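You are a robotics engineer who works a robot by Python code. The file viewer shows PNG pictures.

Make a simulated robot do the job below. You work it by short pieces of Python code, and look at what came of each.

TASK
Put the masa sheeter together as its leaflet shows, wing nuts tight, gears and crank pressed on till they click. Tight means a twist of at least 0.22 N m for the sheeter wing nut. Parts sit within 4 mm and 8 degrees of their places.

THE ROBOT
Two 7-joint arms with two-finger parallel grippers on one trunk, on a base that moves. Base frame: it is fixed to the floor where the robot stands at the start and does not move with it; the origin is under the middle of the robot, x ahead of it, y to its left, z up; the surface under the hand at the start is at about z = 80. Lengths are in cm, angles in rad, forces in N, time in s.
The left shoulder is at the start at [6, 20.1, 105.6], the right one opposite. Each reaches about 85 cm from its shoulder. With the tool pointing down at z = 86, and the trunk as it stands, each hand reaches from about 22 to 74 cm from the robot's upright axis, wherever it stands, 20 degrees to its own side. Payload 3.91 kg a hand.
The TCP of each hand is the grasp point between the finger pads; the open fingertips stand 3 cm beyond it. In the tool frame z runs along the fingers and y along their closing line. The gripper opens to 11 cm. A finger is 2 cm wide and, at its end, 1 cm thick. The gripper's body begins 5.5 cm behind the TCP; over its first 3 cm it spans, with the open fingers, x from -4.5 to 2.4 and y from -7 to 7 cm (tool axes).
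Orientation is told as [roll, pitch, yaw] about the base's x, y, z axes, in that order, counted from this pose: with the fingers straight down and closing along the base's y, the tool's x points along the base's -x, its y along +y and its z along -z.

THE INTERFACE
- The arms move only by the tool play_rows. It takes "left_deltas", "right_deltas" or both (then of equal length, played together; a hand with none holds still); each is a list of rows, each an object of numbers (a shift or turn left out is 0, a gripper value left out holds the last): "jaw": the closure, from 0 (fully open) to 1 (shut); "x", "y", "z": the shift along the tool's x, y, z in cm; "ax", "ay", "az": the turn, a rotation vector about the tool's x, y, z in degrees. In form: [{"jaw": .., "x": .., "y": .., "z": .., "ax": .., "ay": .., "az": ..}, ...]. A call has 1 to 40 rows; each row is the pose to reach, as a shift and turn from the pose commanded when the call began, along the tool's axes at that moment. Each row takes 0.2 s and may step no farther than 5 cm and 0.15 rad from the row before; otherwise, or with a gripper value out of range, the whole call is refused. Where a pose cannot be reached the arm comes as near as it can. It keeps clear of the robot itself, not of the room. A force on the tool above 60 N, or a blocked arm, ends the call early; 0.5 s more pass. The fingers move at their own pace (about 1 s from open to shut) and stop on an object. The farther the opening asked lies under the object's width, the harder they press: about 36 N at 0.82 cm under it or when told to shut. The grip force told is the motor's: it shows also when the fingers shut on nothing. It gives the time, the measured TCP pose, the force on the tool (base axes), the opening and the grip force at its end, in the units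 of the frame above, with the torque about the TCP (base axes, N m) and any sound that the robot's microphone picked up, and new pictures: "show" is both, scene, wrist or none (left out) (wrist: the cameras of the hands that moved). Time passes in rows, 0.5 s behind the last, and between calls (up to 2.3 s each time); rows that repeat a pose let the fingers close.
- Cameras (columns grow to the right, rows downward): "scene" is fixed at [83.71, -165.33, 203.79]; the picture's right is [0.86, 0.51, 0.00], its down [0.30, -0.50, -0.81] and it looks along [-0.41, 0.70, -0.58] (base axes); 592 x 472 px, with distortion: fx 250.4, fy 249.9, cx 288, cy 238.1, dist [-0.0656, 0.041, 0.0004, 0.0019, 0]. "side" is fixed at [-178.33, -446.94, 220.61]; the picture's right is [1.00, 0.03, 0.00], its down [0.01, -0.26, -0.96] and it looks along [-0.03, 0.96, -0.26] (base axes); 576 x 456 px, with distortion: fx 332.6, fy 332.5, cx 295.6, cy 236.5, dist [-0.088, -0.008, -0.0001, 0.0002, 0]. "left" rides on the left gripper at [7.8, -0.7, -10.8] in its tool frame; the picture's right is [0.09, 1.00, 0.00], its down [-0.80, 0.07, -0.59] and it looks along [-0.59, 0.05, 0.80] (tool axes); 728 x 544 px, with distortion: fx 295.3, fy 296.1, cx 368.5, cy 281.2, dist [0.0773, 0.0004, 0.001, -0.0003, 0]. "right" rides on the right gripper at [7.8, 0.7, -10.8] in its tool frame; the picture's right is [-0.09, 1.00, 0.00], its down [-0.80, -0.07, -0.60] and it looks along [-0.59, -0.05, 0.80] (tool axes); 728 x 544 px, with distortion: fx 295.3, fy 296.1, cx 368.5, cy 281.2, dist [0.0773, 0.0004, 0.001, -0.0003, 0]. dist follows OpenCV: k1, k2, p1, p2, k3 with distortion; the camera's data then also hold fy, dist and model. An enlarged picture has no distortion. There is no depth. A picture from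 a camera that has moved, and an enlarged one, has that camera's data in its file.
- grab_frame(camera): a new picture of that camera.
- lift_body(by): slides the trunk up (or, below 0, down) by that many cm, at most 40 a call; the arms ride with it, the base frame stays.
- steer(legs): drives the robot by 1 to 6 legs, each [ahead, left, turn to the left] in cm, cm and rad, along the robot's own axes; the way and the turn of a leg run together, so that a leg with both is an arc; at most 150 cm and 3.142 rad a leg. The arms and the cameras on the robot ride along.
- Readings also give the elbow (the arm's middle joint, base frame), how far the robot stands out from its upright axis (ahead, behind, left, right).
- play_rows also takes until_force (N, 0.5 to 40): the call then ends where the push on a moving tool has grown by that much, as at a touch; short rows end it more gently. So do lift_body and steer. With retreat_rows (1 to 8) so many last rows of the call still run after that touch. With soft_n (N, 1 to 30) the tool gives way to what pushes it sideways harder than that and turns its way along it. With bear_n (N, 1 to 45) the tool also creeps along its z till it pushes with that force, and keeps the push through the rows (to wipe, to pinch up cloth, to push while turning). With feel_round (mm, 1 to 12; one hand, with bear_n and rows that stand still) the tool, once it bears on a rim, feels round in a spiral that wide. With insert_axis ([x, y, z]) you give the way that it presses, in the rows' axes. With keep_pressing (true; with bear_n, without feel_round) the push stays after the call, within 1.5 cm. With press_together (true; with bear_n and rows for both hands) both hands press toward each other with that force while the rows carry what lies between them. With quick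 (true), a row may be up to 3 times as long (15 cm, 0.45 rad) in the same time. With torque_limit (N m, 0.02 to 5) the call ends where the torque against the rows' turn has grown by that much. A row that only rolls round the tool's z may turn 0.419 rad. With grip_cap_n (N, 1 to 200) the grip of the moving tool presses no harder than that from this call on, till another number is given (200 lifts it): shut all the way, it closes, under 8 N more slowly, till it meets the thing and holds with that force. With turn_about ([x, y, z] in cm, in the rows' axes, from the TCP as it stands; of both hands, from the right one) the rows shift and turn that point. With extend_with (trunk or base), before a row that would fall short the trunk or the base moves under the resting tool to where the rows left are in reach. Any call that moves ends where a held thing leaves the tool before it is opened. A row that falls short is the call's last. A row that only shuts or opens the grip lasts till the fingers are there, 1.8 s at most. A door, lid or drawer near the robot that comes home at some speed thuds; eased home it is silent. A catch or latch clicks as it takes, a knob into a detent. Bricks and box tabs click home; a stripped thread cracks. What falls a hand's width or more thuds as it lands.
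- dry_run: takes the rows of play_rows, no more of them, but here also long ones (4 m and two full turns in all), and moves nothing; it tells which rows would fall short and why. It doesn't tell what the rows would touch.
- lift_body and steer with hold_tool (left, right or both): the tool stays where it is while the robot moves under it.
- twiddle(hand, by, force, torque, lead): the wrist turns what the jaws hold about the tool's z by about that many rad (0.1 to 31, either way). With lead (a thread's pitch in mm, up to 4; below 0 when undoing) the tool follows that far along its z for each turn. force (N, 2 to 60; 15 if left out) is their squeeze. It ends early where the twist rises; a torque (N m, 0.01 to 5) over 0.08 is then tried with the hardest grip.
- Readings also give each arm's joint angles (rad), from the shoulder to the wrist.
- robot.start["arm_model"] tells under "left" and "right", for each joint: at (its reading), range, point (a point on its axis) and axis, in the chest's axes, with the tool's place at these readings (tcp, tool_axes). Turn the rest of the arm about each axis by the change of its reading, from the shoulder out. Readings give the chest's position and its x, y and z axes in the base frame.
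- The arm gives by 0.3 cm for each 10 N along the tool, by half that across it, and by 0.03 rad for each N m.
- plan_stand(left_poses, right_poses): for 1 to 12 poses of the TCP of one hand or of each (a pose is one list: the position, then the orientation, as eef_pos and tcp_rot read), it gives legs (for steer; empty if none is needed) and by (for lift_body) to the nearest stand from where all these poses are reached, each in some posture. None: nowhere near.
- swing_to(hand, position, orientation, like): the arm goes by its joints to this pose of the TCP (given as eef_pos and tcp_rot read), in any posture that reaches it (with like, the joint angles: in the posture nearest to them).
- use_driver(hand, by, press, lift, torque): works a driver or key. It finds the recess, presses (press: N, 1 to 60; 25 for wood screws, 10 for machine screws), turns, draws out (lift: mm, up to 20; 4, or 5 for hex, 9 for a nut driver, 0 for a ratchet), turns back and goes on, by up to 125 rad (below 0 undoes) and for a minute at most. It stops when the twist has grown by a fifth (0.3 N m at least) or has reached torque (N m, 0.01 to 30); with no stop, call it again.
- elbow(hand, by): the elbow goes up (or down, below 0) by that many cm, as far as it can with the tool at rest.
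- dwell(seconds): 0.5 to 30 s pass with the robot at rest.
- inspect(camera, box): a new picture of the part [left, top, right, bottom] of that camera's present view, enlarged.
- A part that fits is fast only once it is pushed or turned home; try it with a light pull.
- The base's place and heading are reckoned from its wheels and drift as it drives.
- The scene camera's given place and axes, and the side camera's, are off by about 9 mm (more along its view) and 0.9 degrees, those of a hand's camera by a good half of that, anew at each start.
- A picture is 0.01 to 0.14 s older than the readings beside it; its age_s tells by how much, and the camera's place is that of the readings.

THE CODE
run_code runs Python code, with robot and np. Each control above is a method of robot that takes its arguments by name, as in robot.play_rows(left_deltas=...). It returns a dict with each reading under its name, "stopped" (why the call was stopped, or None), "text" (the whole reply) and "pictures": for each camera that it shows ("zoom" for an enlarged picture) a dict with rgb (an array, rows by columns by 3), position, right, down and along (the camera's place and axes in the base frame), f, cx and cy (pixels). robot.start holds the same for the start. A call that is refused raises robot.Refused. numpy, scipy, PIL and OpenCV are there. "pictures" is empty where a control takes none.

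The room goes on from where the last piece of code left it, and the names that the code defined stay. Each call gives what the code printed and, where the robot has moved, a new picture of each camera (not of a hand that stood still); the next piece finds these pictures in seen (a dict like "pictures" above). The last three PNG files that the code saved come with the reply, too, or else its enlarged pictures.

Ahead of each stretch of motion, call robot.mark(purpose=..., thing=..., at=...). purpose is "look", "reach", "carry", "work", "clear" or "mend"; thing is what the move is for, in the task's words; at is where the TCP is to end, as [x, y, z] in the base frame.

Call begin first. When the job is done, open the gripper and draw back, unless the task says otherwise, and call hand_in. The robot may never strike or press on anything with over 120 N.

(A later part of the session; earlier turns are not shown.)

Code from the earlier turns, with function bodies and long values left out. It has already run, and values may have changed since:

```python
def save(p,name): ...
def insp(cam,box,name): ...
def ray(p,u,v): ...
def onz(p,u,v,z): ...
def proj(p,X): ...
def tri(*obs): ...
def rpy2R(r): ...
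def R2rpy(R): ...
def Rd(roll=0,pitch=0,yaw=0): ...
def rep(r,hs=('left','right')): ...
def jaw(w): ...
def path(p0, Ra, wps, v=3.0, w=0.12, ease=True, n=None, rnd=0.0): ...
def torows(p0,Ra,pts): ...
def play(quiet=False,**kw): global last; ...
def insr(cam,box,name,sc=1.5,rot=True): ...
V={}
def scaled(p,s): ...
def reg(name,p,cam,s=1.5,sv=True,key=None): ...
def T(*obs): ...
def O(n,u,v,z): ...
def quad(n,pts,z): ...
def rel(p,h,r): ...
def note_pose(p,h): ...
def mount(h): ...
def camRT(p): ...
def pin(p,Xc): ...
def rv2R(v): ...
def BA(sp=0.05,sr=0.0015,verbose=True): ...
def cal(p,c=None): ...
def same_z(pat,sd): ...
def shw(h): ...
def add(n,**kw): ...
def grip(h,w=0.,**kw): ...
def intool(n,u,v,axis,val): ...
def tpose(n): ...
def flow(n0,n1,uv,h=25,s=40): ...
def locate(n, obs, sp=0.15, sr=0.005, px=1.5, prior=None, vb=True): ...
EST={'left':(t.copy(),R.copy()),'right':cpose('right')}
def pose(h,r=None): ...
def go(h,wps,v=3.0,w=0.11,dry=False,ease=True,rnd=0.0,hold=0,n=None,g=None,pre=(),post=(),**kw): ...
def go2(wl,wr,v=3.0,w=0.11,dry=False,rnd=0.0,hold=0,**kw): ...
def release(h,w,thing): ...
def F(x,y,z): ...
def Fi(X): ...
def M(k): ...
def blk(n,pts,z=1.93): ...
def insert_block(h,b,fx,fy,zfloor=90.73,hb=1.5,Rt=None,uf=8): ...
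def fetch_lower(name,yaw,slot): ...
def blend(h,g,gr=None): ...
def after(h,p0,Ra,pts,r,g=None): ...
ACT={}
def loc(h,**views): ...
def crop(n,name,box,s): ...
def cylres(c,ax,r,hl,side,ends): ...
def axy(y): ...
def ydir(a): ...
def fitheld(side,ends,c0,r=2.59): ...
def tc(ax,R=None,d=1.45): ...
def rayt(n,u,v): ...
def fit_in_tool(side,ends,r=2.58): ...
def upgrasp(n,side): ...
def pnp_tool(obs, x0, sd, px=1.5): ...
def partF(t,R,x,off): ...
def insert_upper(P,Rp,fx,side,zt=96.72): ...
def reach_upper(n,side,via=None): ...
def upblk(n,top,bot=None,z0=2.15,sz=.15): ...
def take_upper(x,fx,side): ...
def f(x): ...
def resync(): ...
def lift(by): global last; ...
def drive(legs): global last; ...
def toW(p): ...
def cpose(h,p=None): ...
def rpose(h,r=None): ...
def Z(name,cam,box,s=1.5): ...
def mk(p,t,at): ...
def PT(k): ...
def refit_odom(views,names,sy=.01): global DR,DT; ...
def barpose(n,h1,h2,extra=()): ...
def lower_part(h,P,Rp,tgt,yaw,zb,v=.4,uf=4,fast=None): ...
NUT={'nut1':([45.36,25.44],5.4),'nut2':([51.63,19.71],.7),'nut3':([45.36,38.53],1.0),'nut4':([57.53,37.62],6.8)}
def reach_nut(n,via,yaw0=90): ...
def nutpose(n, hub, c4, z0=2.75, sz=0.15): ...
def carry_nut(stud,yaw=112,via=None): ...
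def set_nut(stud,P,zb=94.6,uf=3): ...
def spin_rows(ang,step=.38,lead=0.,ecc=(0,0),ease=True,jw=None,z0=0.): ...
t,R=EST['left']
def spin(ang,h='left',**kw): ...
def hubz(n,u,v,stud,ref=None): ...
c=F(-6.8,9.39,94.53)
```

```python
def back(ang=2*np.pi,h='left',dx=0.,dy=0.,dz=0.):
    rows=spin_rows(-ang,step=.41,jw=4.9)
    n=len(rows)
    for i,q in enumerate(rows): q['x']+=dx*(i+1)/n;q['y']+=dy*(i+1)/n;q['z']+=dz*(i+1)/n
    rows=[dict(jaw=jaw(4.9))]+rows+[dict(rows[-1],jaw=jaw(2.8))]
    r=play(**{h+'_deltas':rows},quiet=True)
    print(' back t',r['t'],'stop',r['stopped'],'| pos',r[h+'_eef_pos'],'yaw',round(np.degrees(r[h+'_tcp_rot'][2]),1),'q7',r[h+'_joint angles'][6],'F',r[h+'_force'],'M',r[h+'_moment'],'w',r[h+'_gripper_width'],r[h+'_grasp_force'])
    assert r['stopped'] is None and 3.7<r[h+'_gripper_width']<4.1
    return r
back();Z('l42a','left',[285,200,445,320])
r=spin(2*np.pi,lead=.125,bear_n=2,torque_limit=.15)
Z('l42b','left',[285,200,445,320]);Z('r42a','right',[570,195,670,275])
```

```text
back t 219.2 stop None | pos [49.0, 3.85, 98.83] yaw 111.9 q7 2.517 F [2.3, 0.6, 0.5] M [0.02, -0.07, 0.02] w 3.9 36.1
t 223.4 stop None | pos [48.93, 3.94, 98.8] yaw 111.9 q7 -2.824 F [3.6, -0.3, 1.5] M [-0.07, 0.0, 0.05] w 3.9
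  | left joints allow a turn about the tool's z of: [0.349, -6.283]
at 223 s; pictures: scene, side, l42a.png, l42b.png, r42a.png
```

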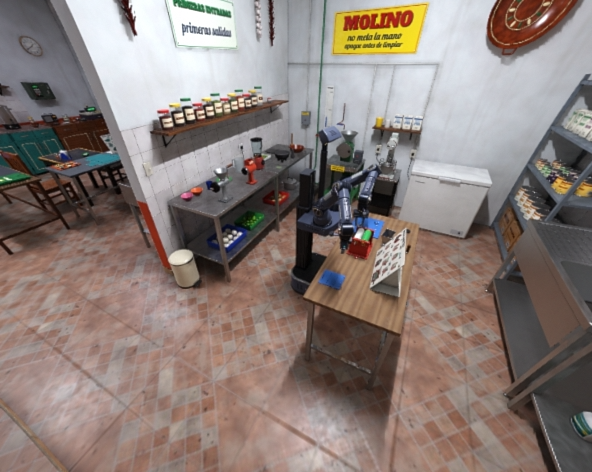

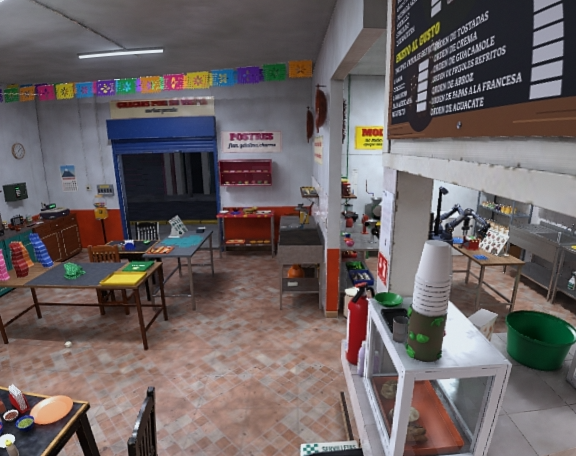

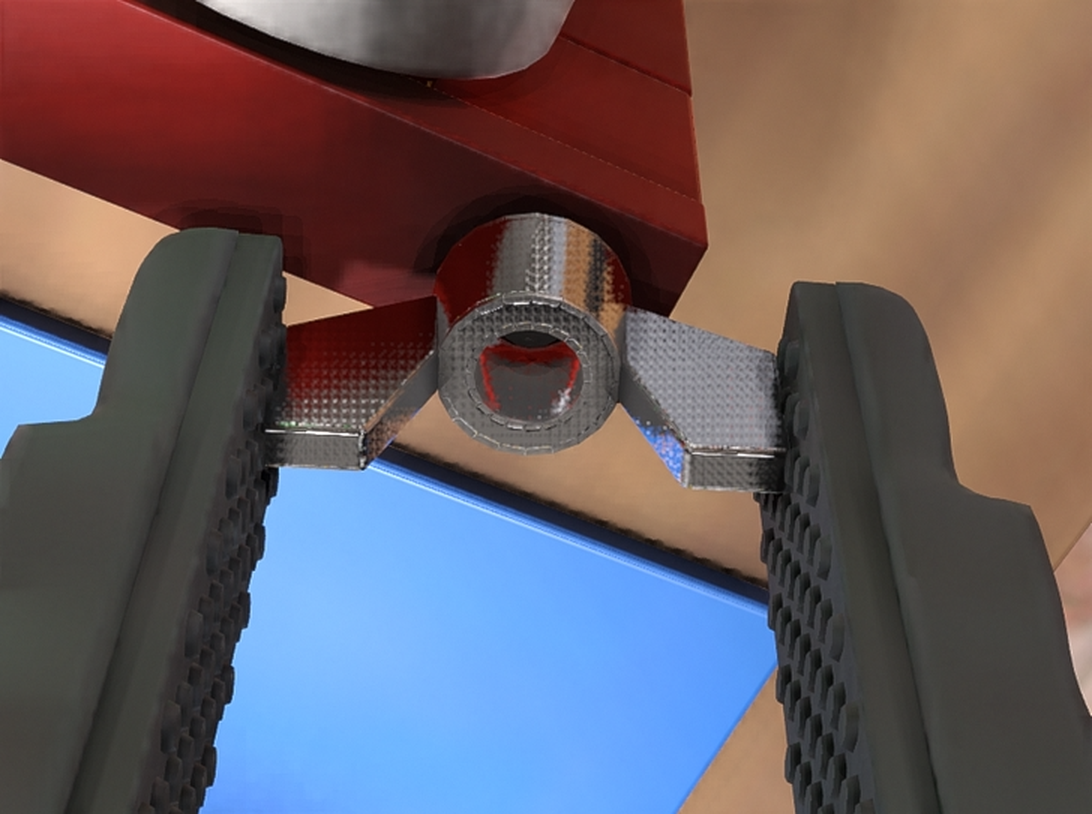

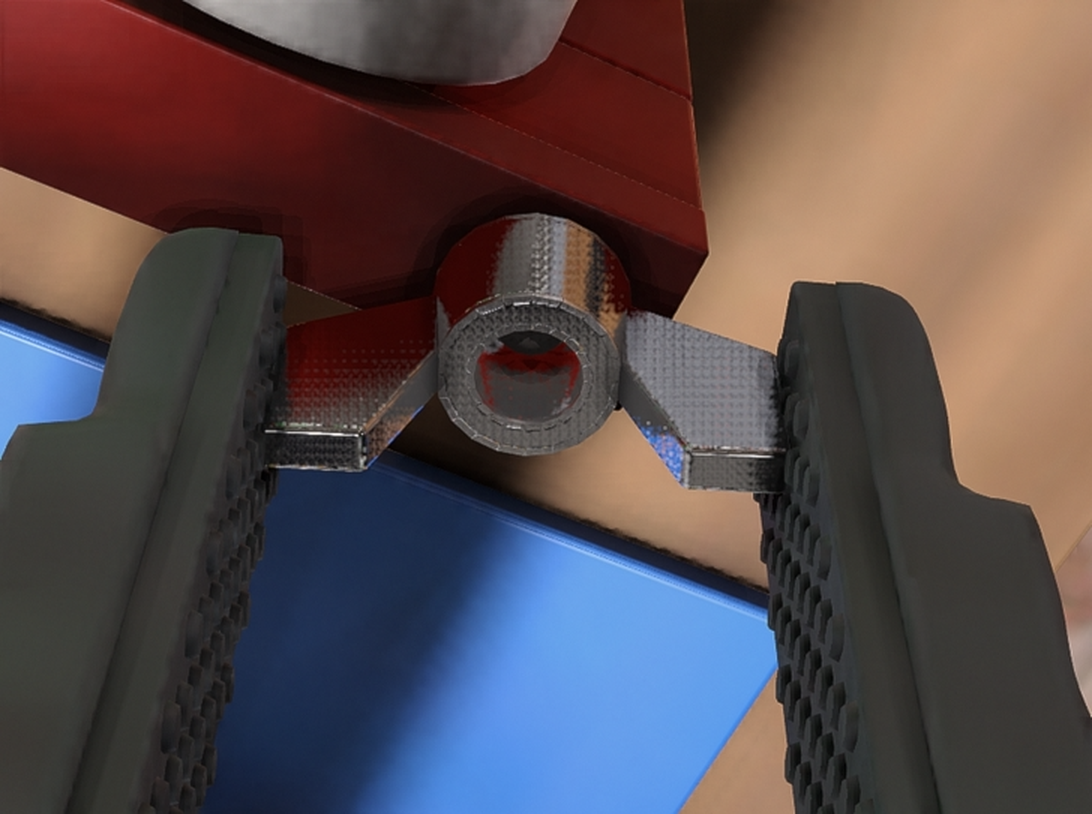

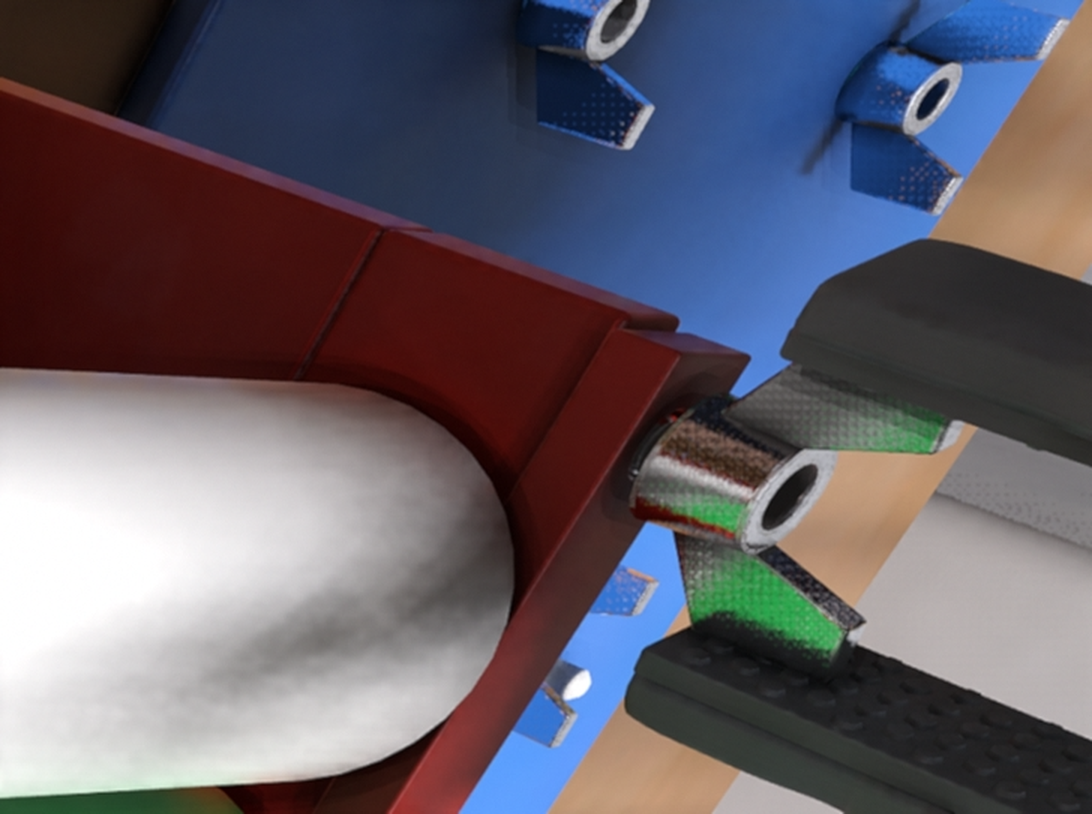

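```python
hubz('r42a',790,496,'sLF',(c,(749,357)))
back(dz=-.06)
r=spin(2*np.pi,lead=.125,torque_limit=.15)
Z('l43b','left',[285,200,445,320]);Z('r43a','right',[600,215,660,260])
```

```text
z 96.05 miss px 0.7 off [  5.6 -18.8]
 back t 228.5 stop None | pos [48.92, 3.96, 98.78] yaw 112.2 q7 2.513 F [3.0, 1.0, -0.5] M [0.02, -0.1, -0.01] w 3.9 35.8
t 232.5 stop None | pos [49.02, 3.92, 98.42] yaw 111.7 q7 -2.833 F [3.6, -1.3, -0.3] M [-0.03, -0.01, 0.05] w 3.9
  | left joints allow a turn about the tool's z of: [0.349, -6.283]
at 232 s; pictures: scene, side, l43b.png, r43a.png
```

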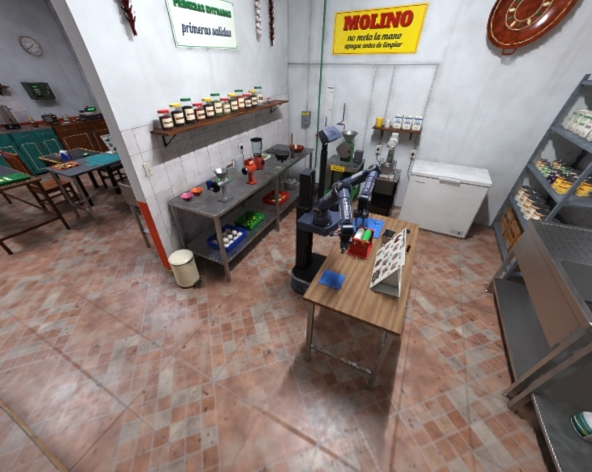

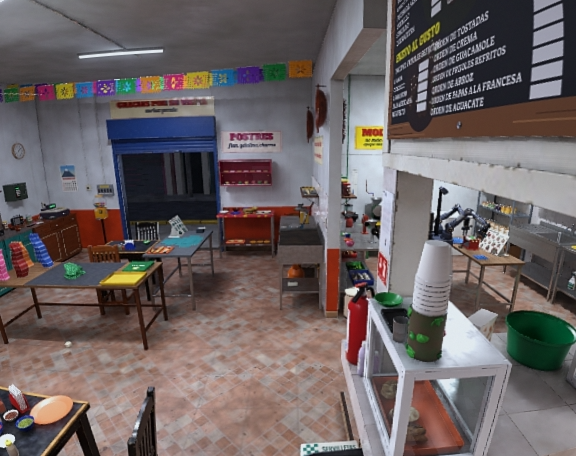

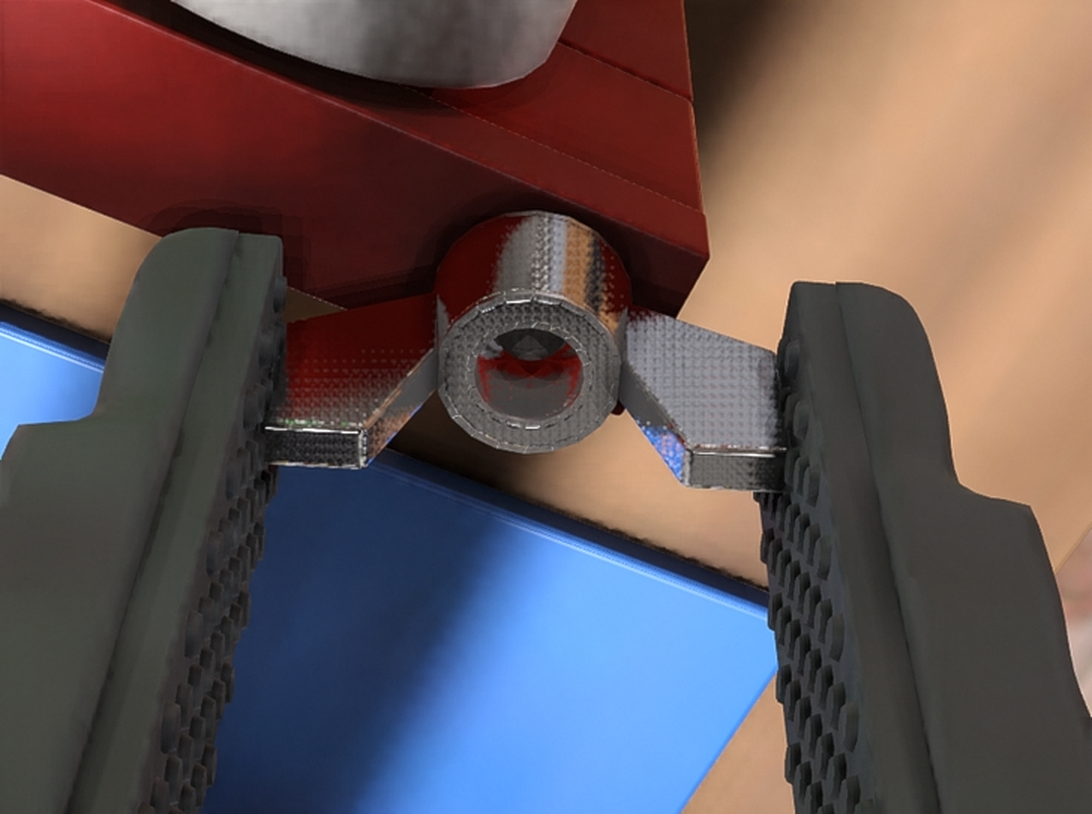

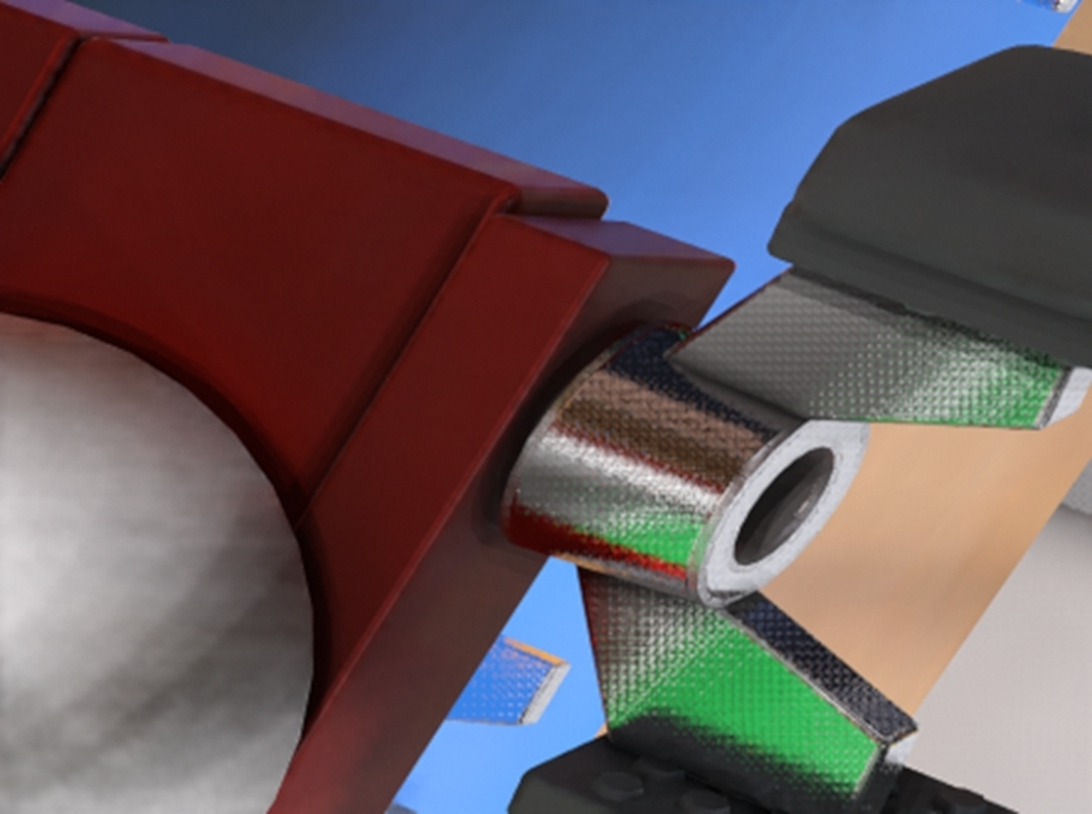

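```python
z=hubz('r43a',785,505,'sLF',(c,(735,264)))
import cv2
from PIL import Image
def overlay(n,curves,off=(0,0),name='ov.png',crop=None,sc=1):
    im=V[n]['rgb'].copy() if 'rgb' in V[n] else None
    p=cal(n)
    for col,P in curves:
        uv=proj(p,P)+off
        cv2.polylines(im,[np.round(uv*16).astype(np.int32)],False,col,1,cv2.LINE_AA,4)
    im=Image.fromarray(im)
    if crop: im=im.crop(crop);im=im.resize((im.width*sc,im.height*sc),Image.LANCZOS)
    im.save(name)
S=M('sLF');th=np.linspace(0,2*np.pi,60)
circ=lambda C,r,z:[[C[0]+r*np.cos(a),C[1]+r*np.sin(a),z] for a in th]
off=np.array([735,264])-proj(cal('r43a'),[c])[0]
print(V['r43a']['rgb'].shape)
overlay('r43a',[((255,255,0),circ(S,.72,z)),((255,255,0),circ(S,.75,z-1.2)),((0,255,255),circ(S,.75,94.53)),((255,0,255),[F(-6.8,9.39,94.53),F(-6.8,7.6,94.53),F(0,7.6,94.53)])],off,crop=(400,200,950,700),sc=2)
```

```text
z 95.91 miss px 1.1 off [ 11.2 -33. ]
(814, 1092, 3)
at 232 s; pictures: ov.png
```

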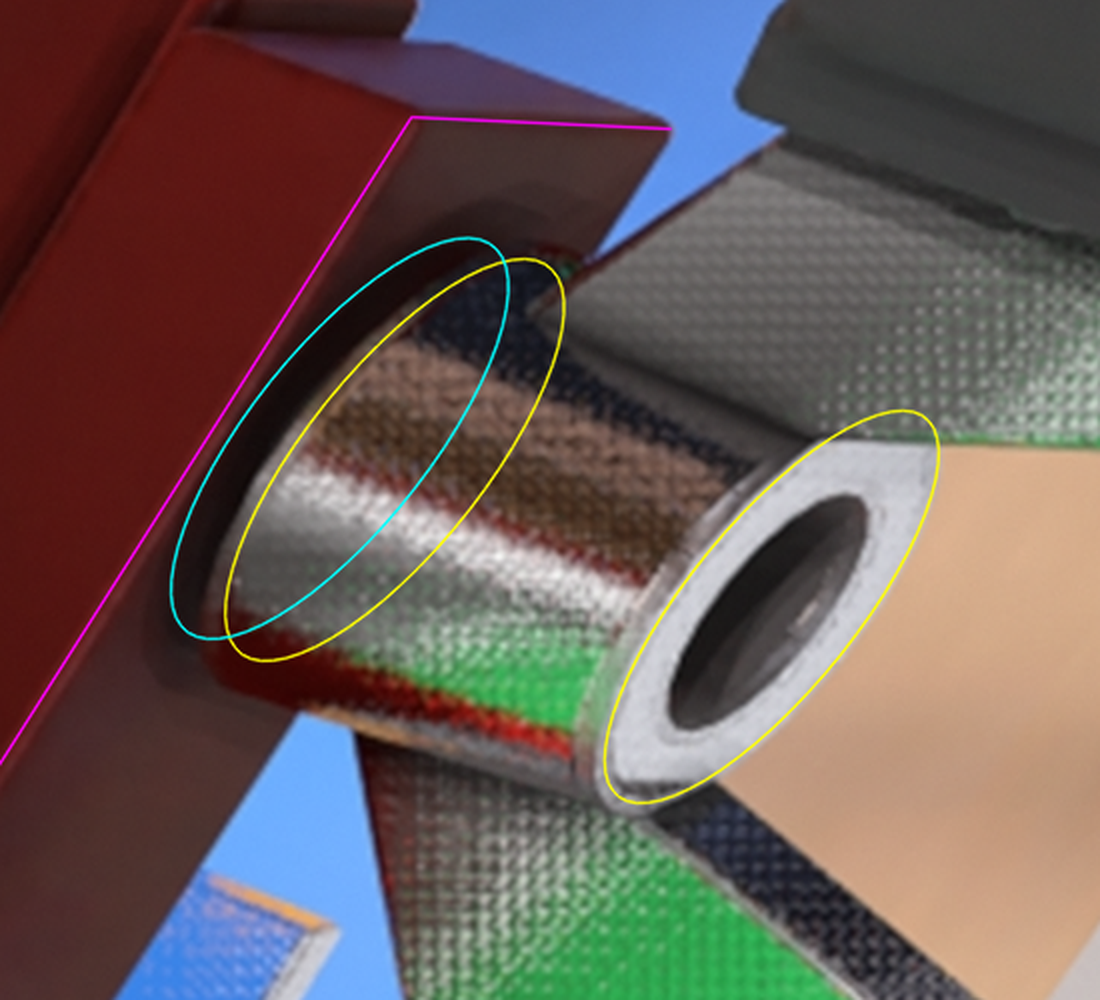

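```python
back()
r=spin(2*np.pi,lead=.125,step=.3,torque_limit=.12)
Z('l44b','left',[285,200,445,320]);Z('r44a','right',[600,215,660,260])
```

```text
back t 237.6 stop None | pos [49.02, 3.88, 98.41] yaw 111.9 q7 2.517 F [2.4, -0.4, -0.3] M [0.07, -0.04, -0.02] w 3.9 36.3
t 242.4 stop None | pos [49.02, 3.83, 98.44] yaw 112.3 q7 -2.815 F [3.0, -1.3, 2.3] M [-0.05, 0.01, 0.06] w 3.9
  | left joints allow a turn about the tool's z of: [0.349, -6.283]
at 242 s; pictures: scene, side, l44b.png, r44a.png
```

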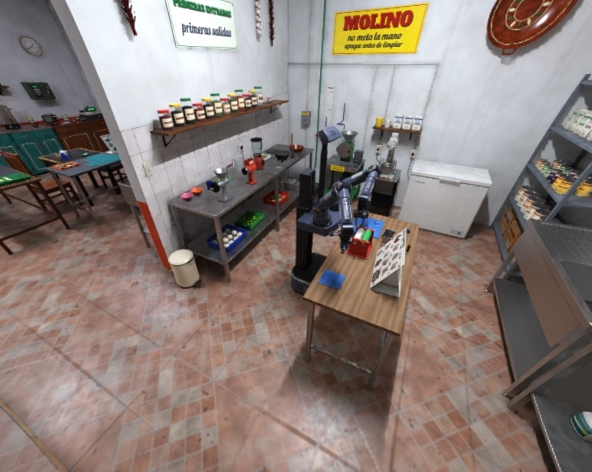

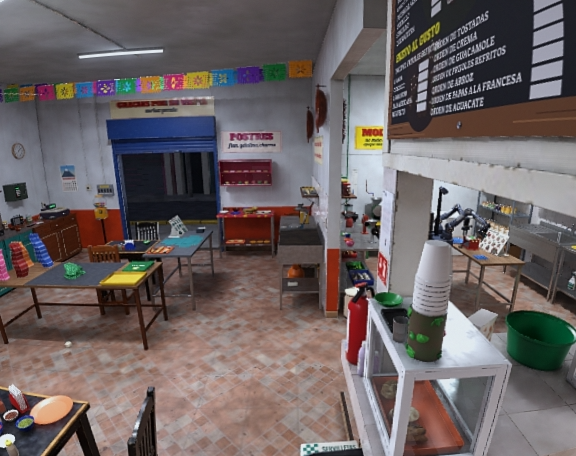

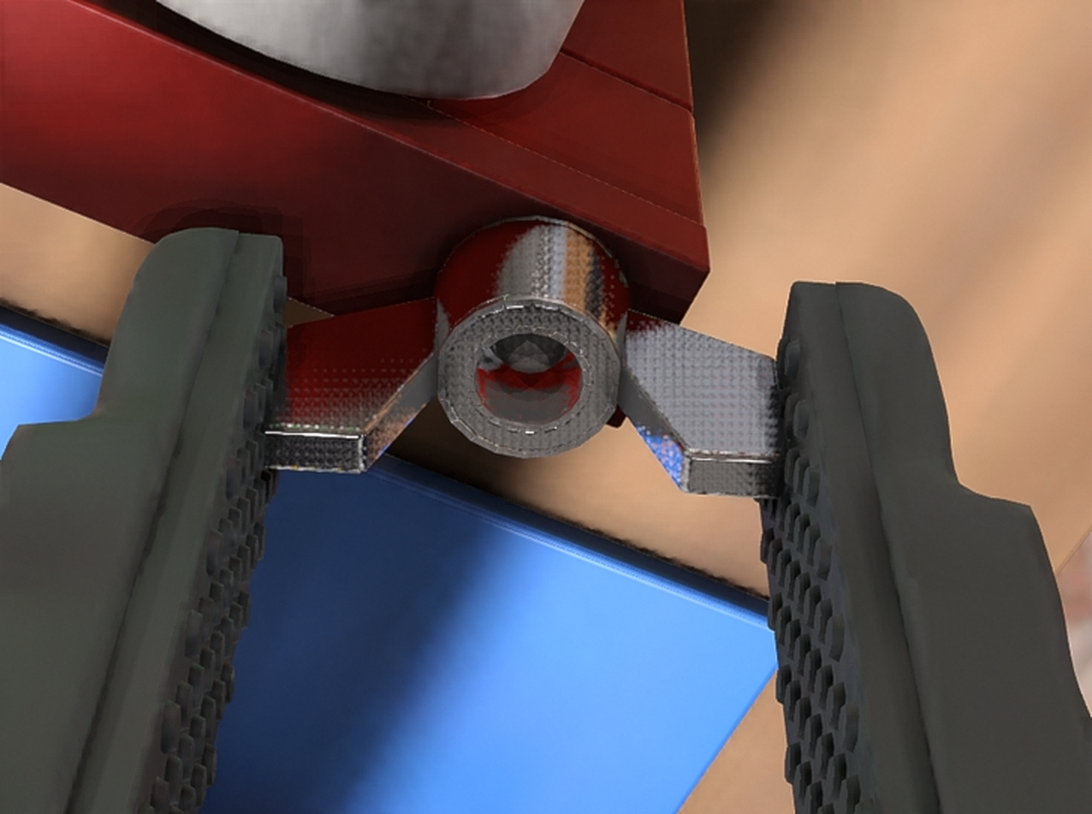

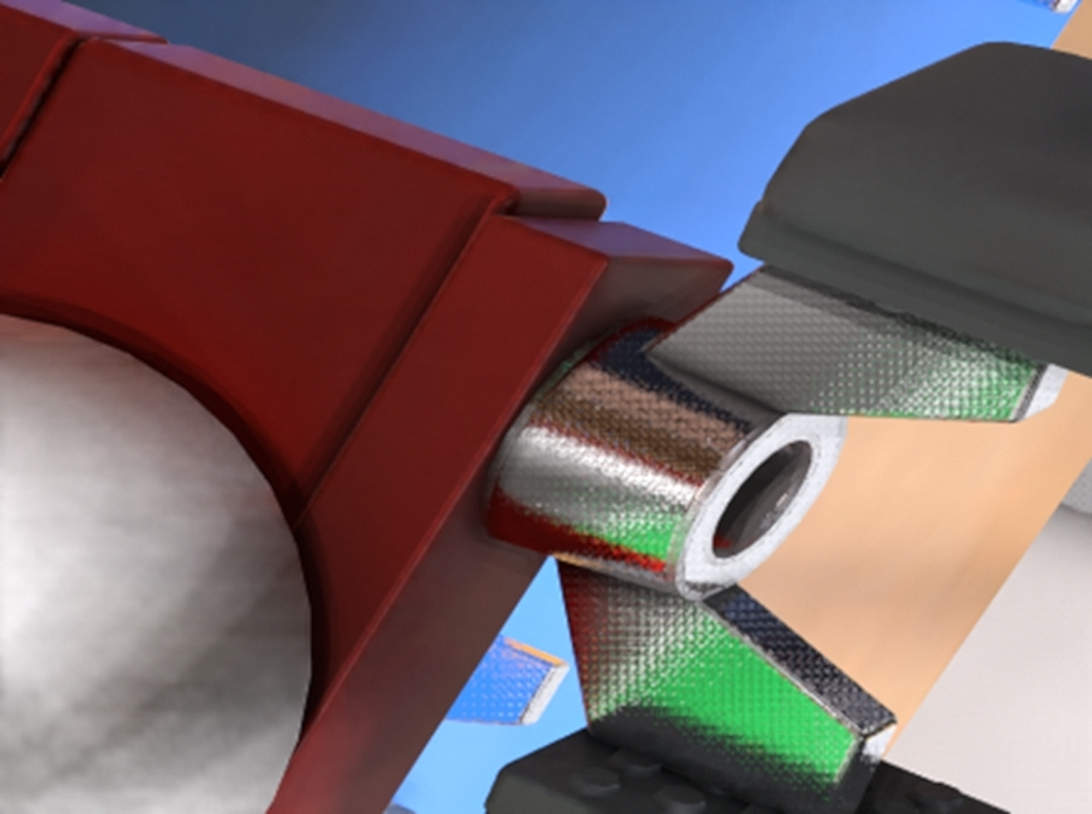

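```python
z=hubz('r44a',762,498,'sLF',(c,(733,265)))
back(dz=-.05)
r=spin(4.4,lead=.125,step=.115,ease=False,torque_limit=.15)
Z('l45b','left',[285,200,445,320]);Z('r45a','right',[600,215,660,260])
```

```text
z 95.78 miss px 1.3 off [ 12.  -33.6]
 back t 247.3 stop None | pos [49.02, 3.84, 98.49] yaw 112.2 q7 2.519 F [3.9, -0.5, -0.7] M [0.06, -0.1, -0.06] w 3.9 36.3
t 248.4 stop stopped in row 3 (left hand): the torque grew by the amount asked; the commanded pose is n | pos [49.03, 3.84, 98.49] yaw 101.6 q7 2.372 F [-1.0, 0.5, -0.5] M [-0.05, -0.24, -0.08] w 3.9
  | left joints allow a turn about the tool's z of: [6.283, -1.222]
  | stopped in row 3 (left hand): the torque grew by the amount asked; the commanded pose is now the measured one
at 248 s; pictures: scene, left, side, l45b.png, r45a.png
```

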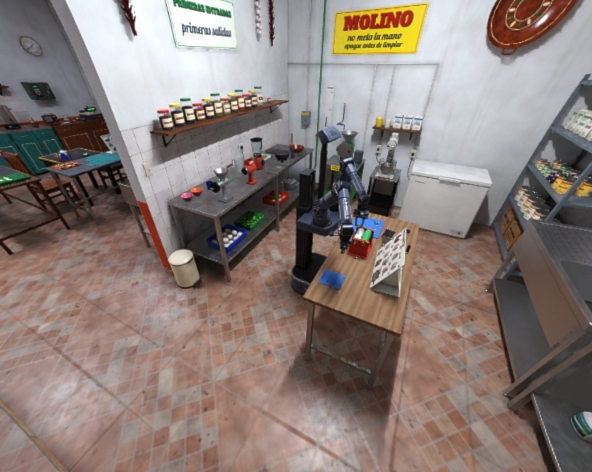

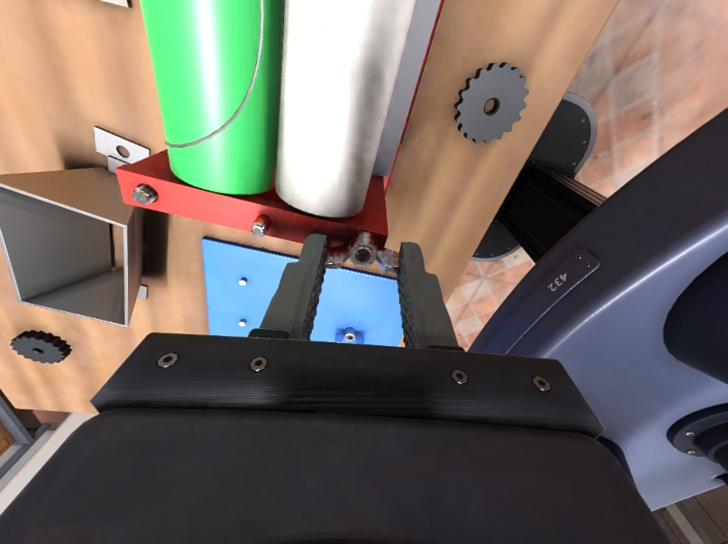

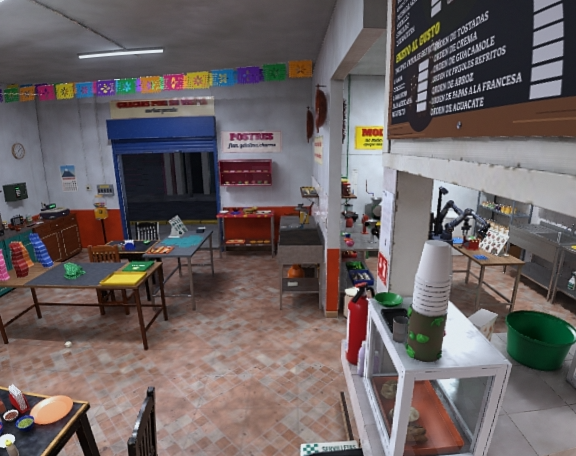

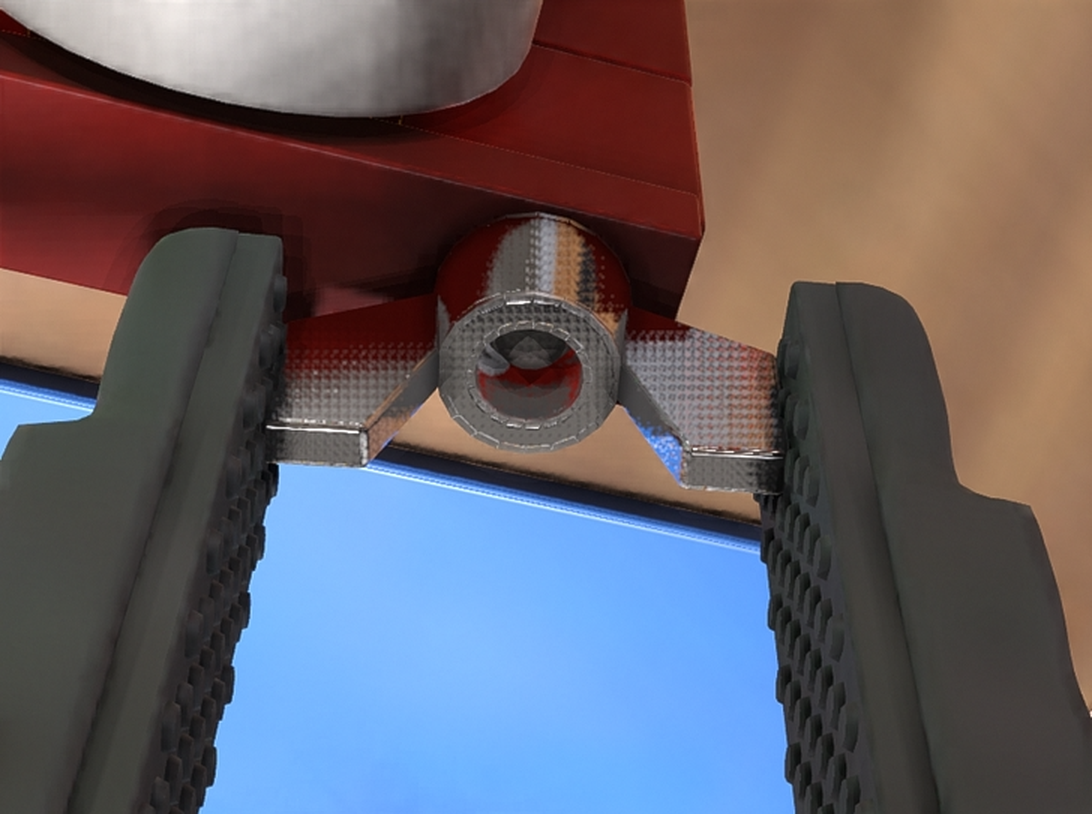

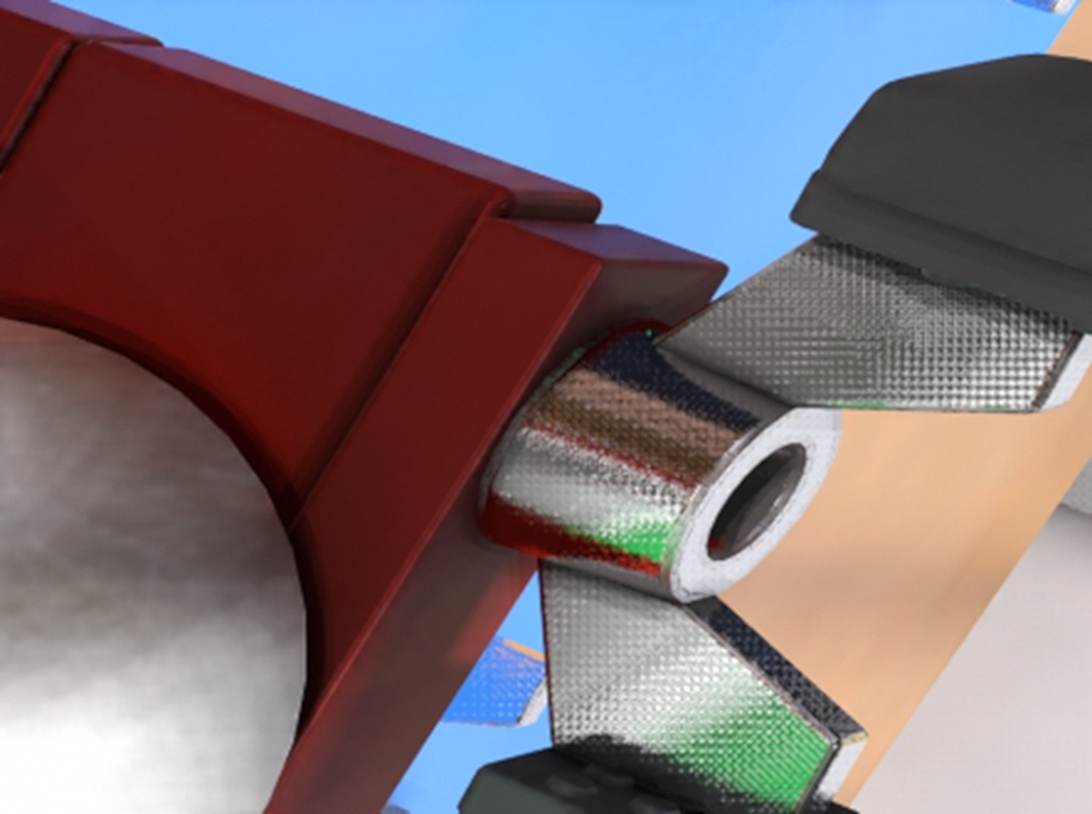

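```python
r=spin(3.8,lead=.125,step=.1,torque_limit=.28)
print(r['text'])
Z('l46b','left',[285,200,445,320]);Z('r46a','right',[600,215,660,260])
```

```text
t 249.4 stop stopped in row 3 (left hand): the torque grew by the amount asked; the commanded pose is n | pos [49.05, 3.84, 98.49] yaw 93.7 q7 2.262 F [-2.3, 2.0, 0.2] M [0.02, -0.03, -0.25] w 3.9
  | left joints allow a turn about the tool's z of: [6.283, -1.396]
  | stopped in row 3 (left hand): the torque grew by the amount asked; the commanded pose is now the measured one
t: 249.4
left_eef_pos: [49.05, 3.84, 98.49]
left_tcp_rot: [0.002, -0.004, 1.636]
left_force: [-2.3, 2.0, 0.2]
left_moment: [0.02, -0.03, -0.25]
left_gripper_width: 3.9
left_grasp_force: 36.8
left_joint angles: [-1.215, 0.874, -0.555, 1.716, 0.216, 0.906, 2.262]
left_elbow: [29.11, 18.36, 138.39]
right_eef_pos: [49.42, -36.29, 102.98]
right_tcp_rot: [0.435, 0.002, 0.348]
right_force: [-0.2, -0.7, -0.3]
right_moment: [0.0, 0.0, -0.04]
right_gripper_width: 7.26
right_grasp_force: 0.0
right_joint angles: [0.176, 0.611, -0.983, 1.326, 0.396, 1.578, -1.442]
right_elbow: [38.85, -19.24, 134.44]
left joints allow a turn about the tool's z of: [6.283, -1.396]
trunk travel left (down, up): [-54.1, 4.9]
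robot x, y, heading: [14.01, 13.62, -0.005]
stands out: [44.2, 28.7, 29.0, 64.2]
chest position: [14.14, 13.55, 109.63]
chest axes: [[1.0, -0.003, -0.0015], [0.003, 1.0, 0.0015], [0.0015, -0.0015, 1.0]]
stopped in row 3 (left hand): the torque grew by the amount asked; the commanded pose is now the measured one
at 249 s; pictures: scene, left, side, l46b.png, r46a.png
```

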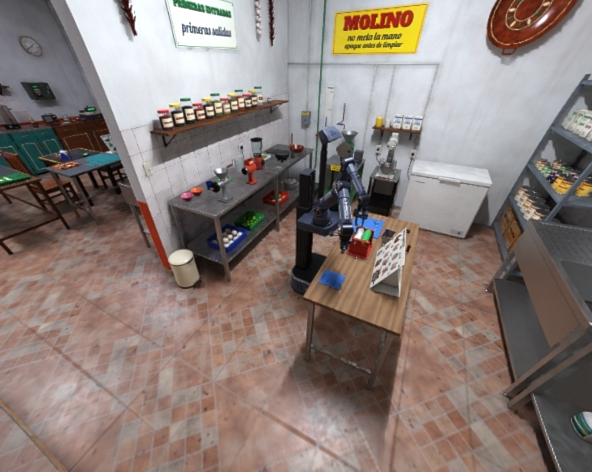

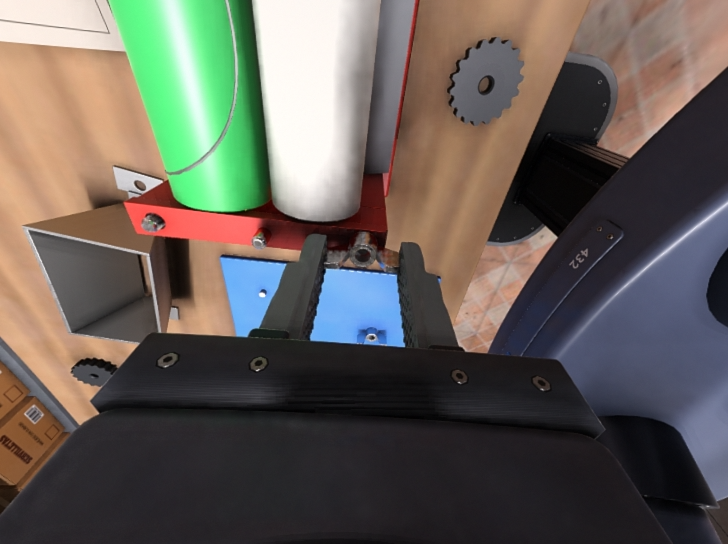

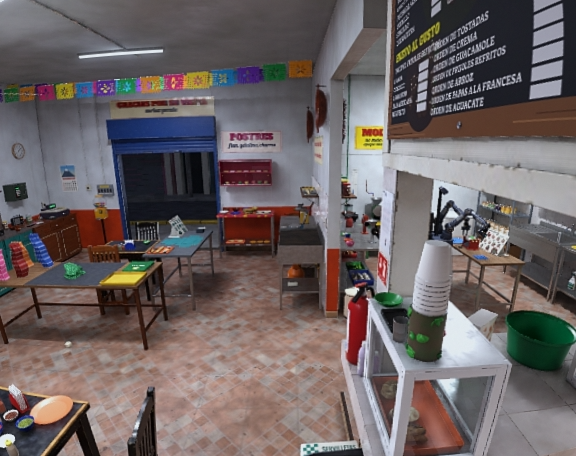

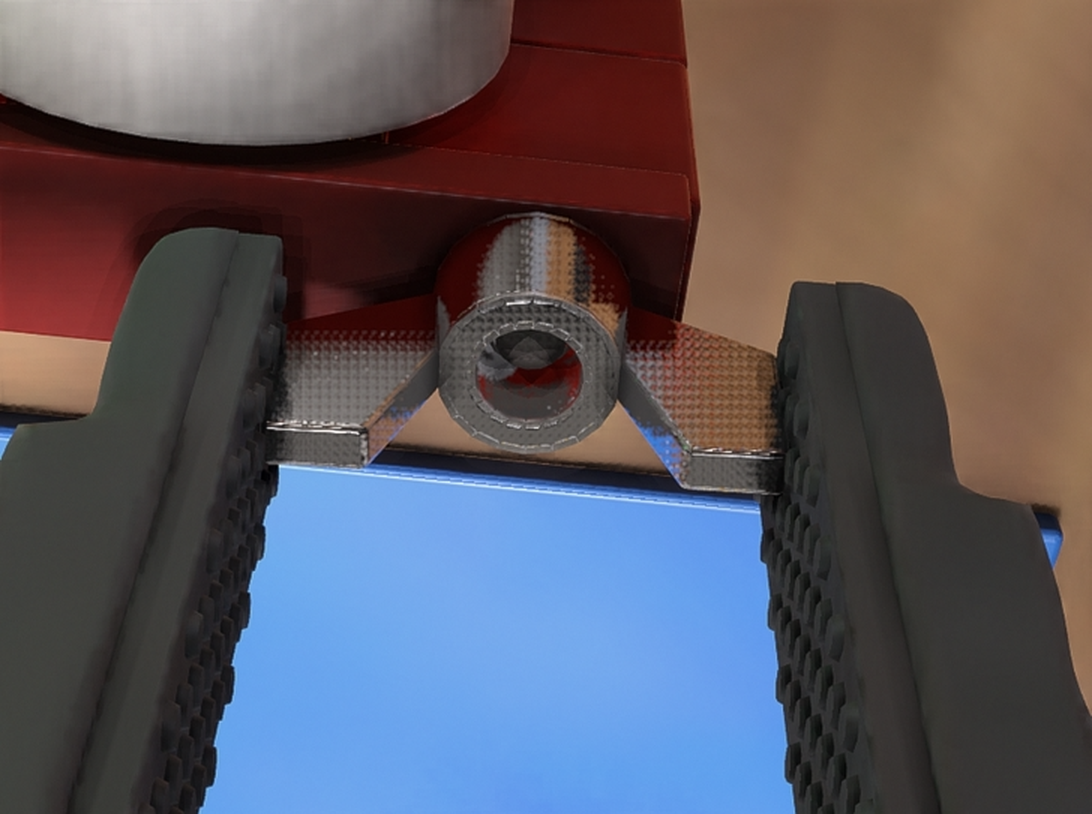

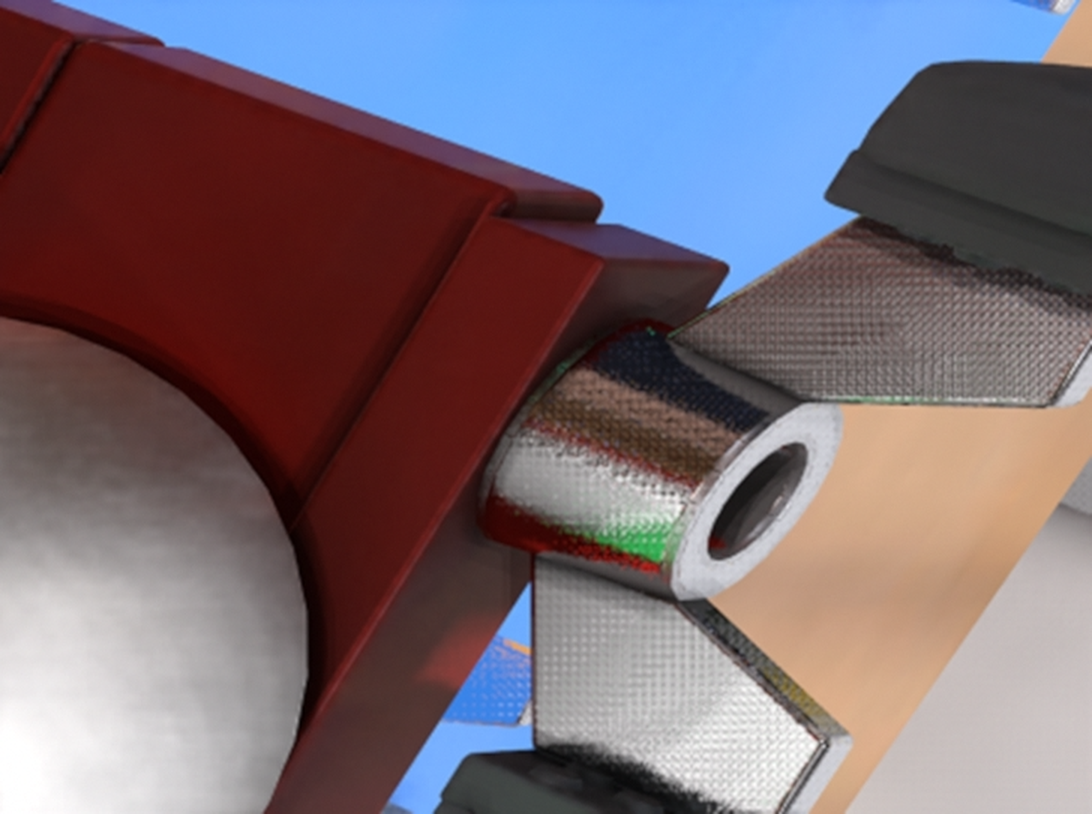

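```python
def nip(ang,n=4,h='left',lim=None):
    rows=[dict(az=float(np.degrees(ang*(i+1)/n)),z=float(.125*ang*(i+1)/n/(2*np.pi))) for i in range(n)]
    r=play(**{h+'_deltas':rows},quiet=True,**({'torque_limit':lim} if lim else {}))
    print('t',r['t'],'stop',r['stopped'] and r['stopped'][:60],'yaw',round(np.degrees(r[h+'_tcp_rot'][2]),1),'F',r[h+'_force'],'M',r[h+'_moment'],'w',r[h+'_gripper_width'])
    for l in r['text'].split('\n'):
        if 'sound' in l or 'heard' in l: print(l)
    return r
r=nip(.08,lim=.8)
Z('l47b','left',[285,200,445,320])
```

```text
t 250.9 stop None yaw 90.2 F [1.6, 2.2, -0.5] M [-0.02, -0.17, 0.41] w 3.9
at 251 s; pictures: scene, left, side, l47b.png
```

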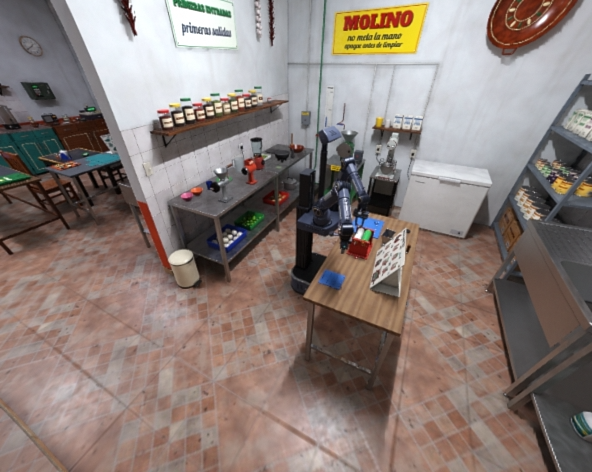

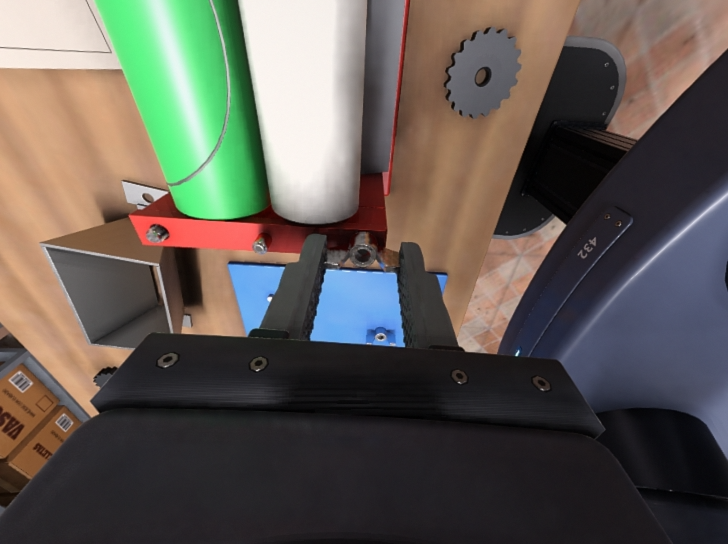

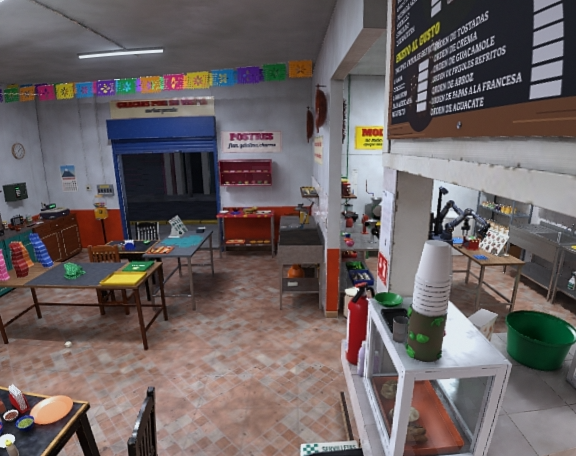

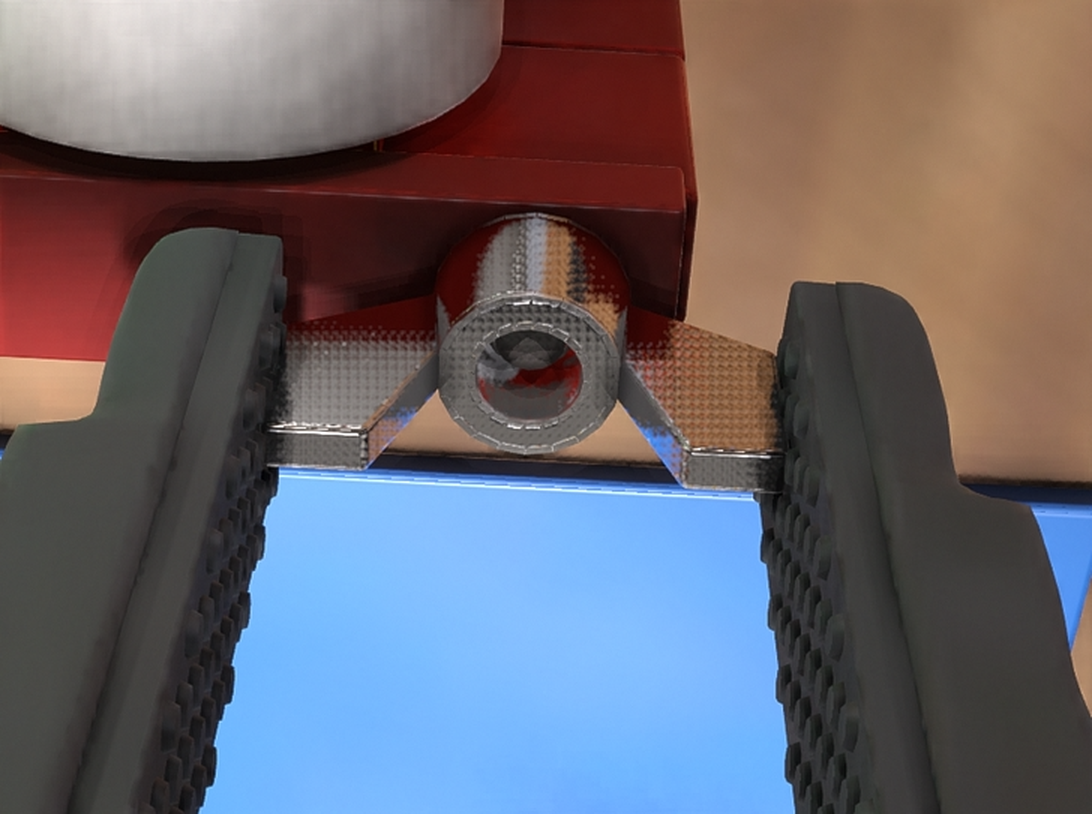

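```python
mk('clear','wing nut',[49.4,4.2,103]);r=grip('left',5.2,quiet=True);resync();t,R=EST['left'];print(t,np.degrees(R2rpy(R)),r['left_moment'])
print(NUT)
r=reach_nut('nut1' if 'nut1' in NUT else 1,[(t+[0,0,3.5],R),(t+[-1.5,9,3.],R)])
Z('l48a','left',[285,200,445,320]);Z('r48a','right',[490,195,650,330])
```

```text
[49.28  4.13 98.5 ] [ 0.01 -0.26 89.84] [0.02, 0.0, -0.03]
{'nut1': ([45.36, 25.44], 5.4), 'nut2': ([51.63, 19.71], 0.7), 'nut3': ([45.36, 38.53], 1.0), 'nut4': ([57.53, 37.62], 6.8)}
13 every row is in reach
t 254.7 stopped: None
  left [45.26 25.16 84.67] rpy [-0.17  0.   94.94] F [0.3, 0.3, 0.2] M [0.02, -0.01, -0.01] w 5.18 g 0.0 q [-0.68  0.86 -0.48  2.3   0.18  0.16  1.81]
  | left joints allow a turn about the tool's z of: [6.283, -2.269]
  est [45.43 25.5  84.67] [-0.07  0.02 95.24]
at 255 s; pictures: scene, left, side, l48a.png, r48a.png
```

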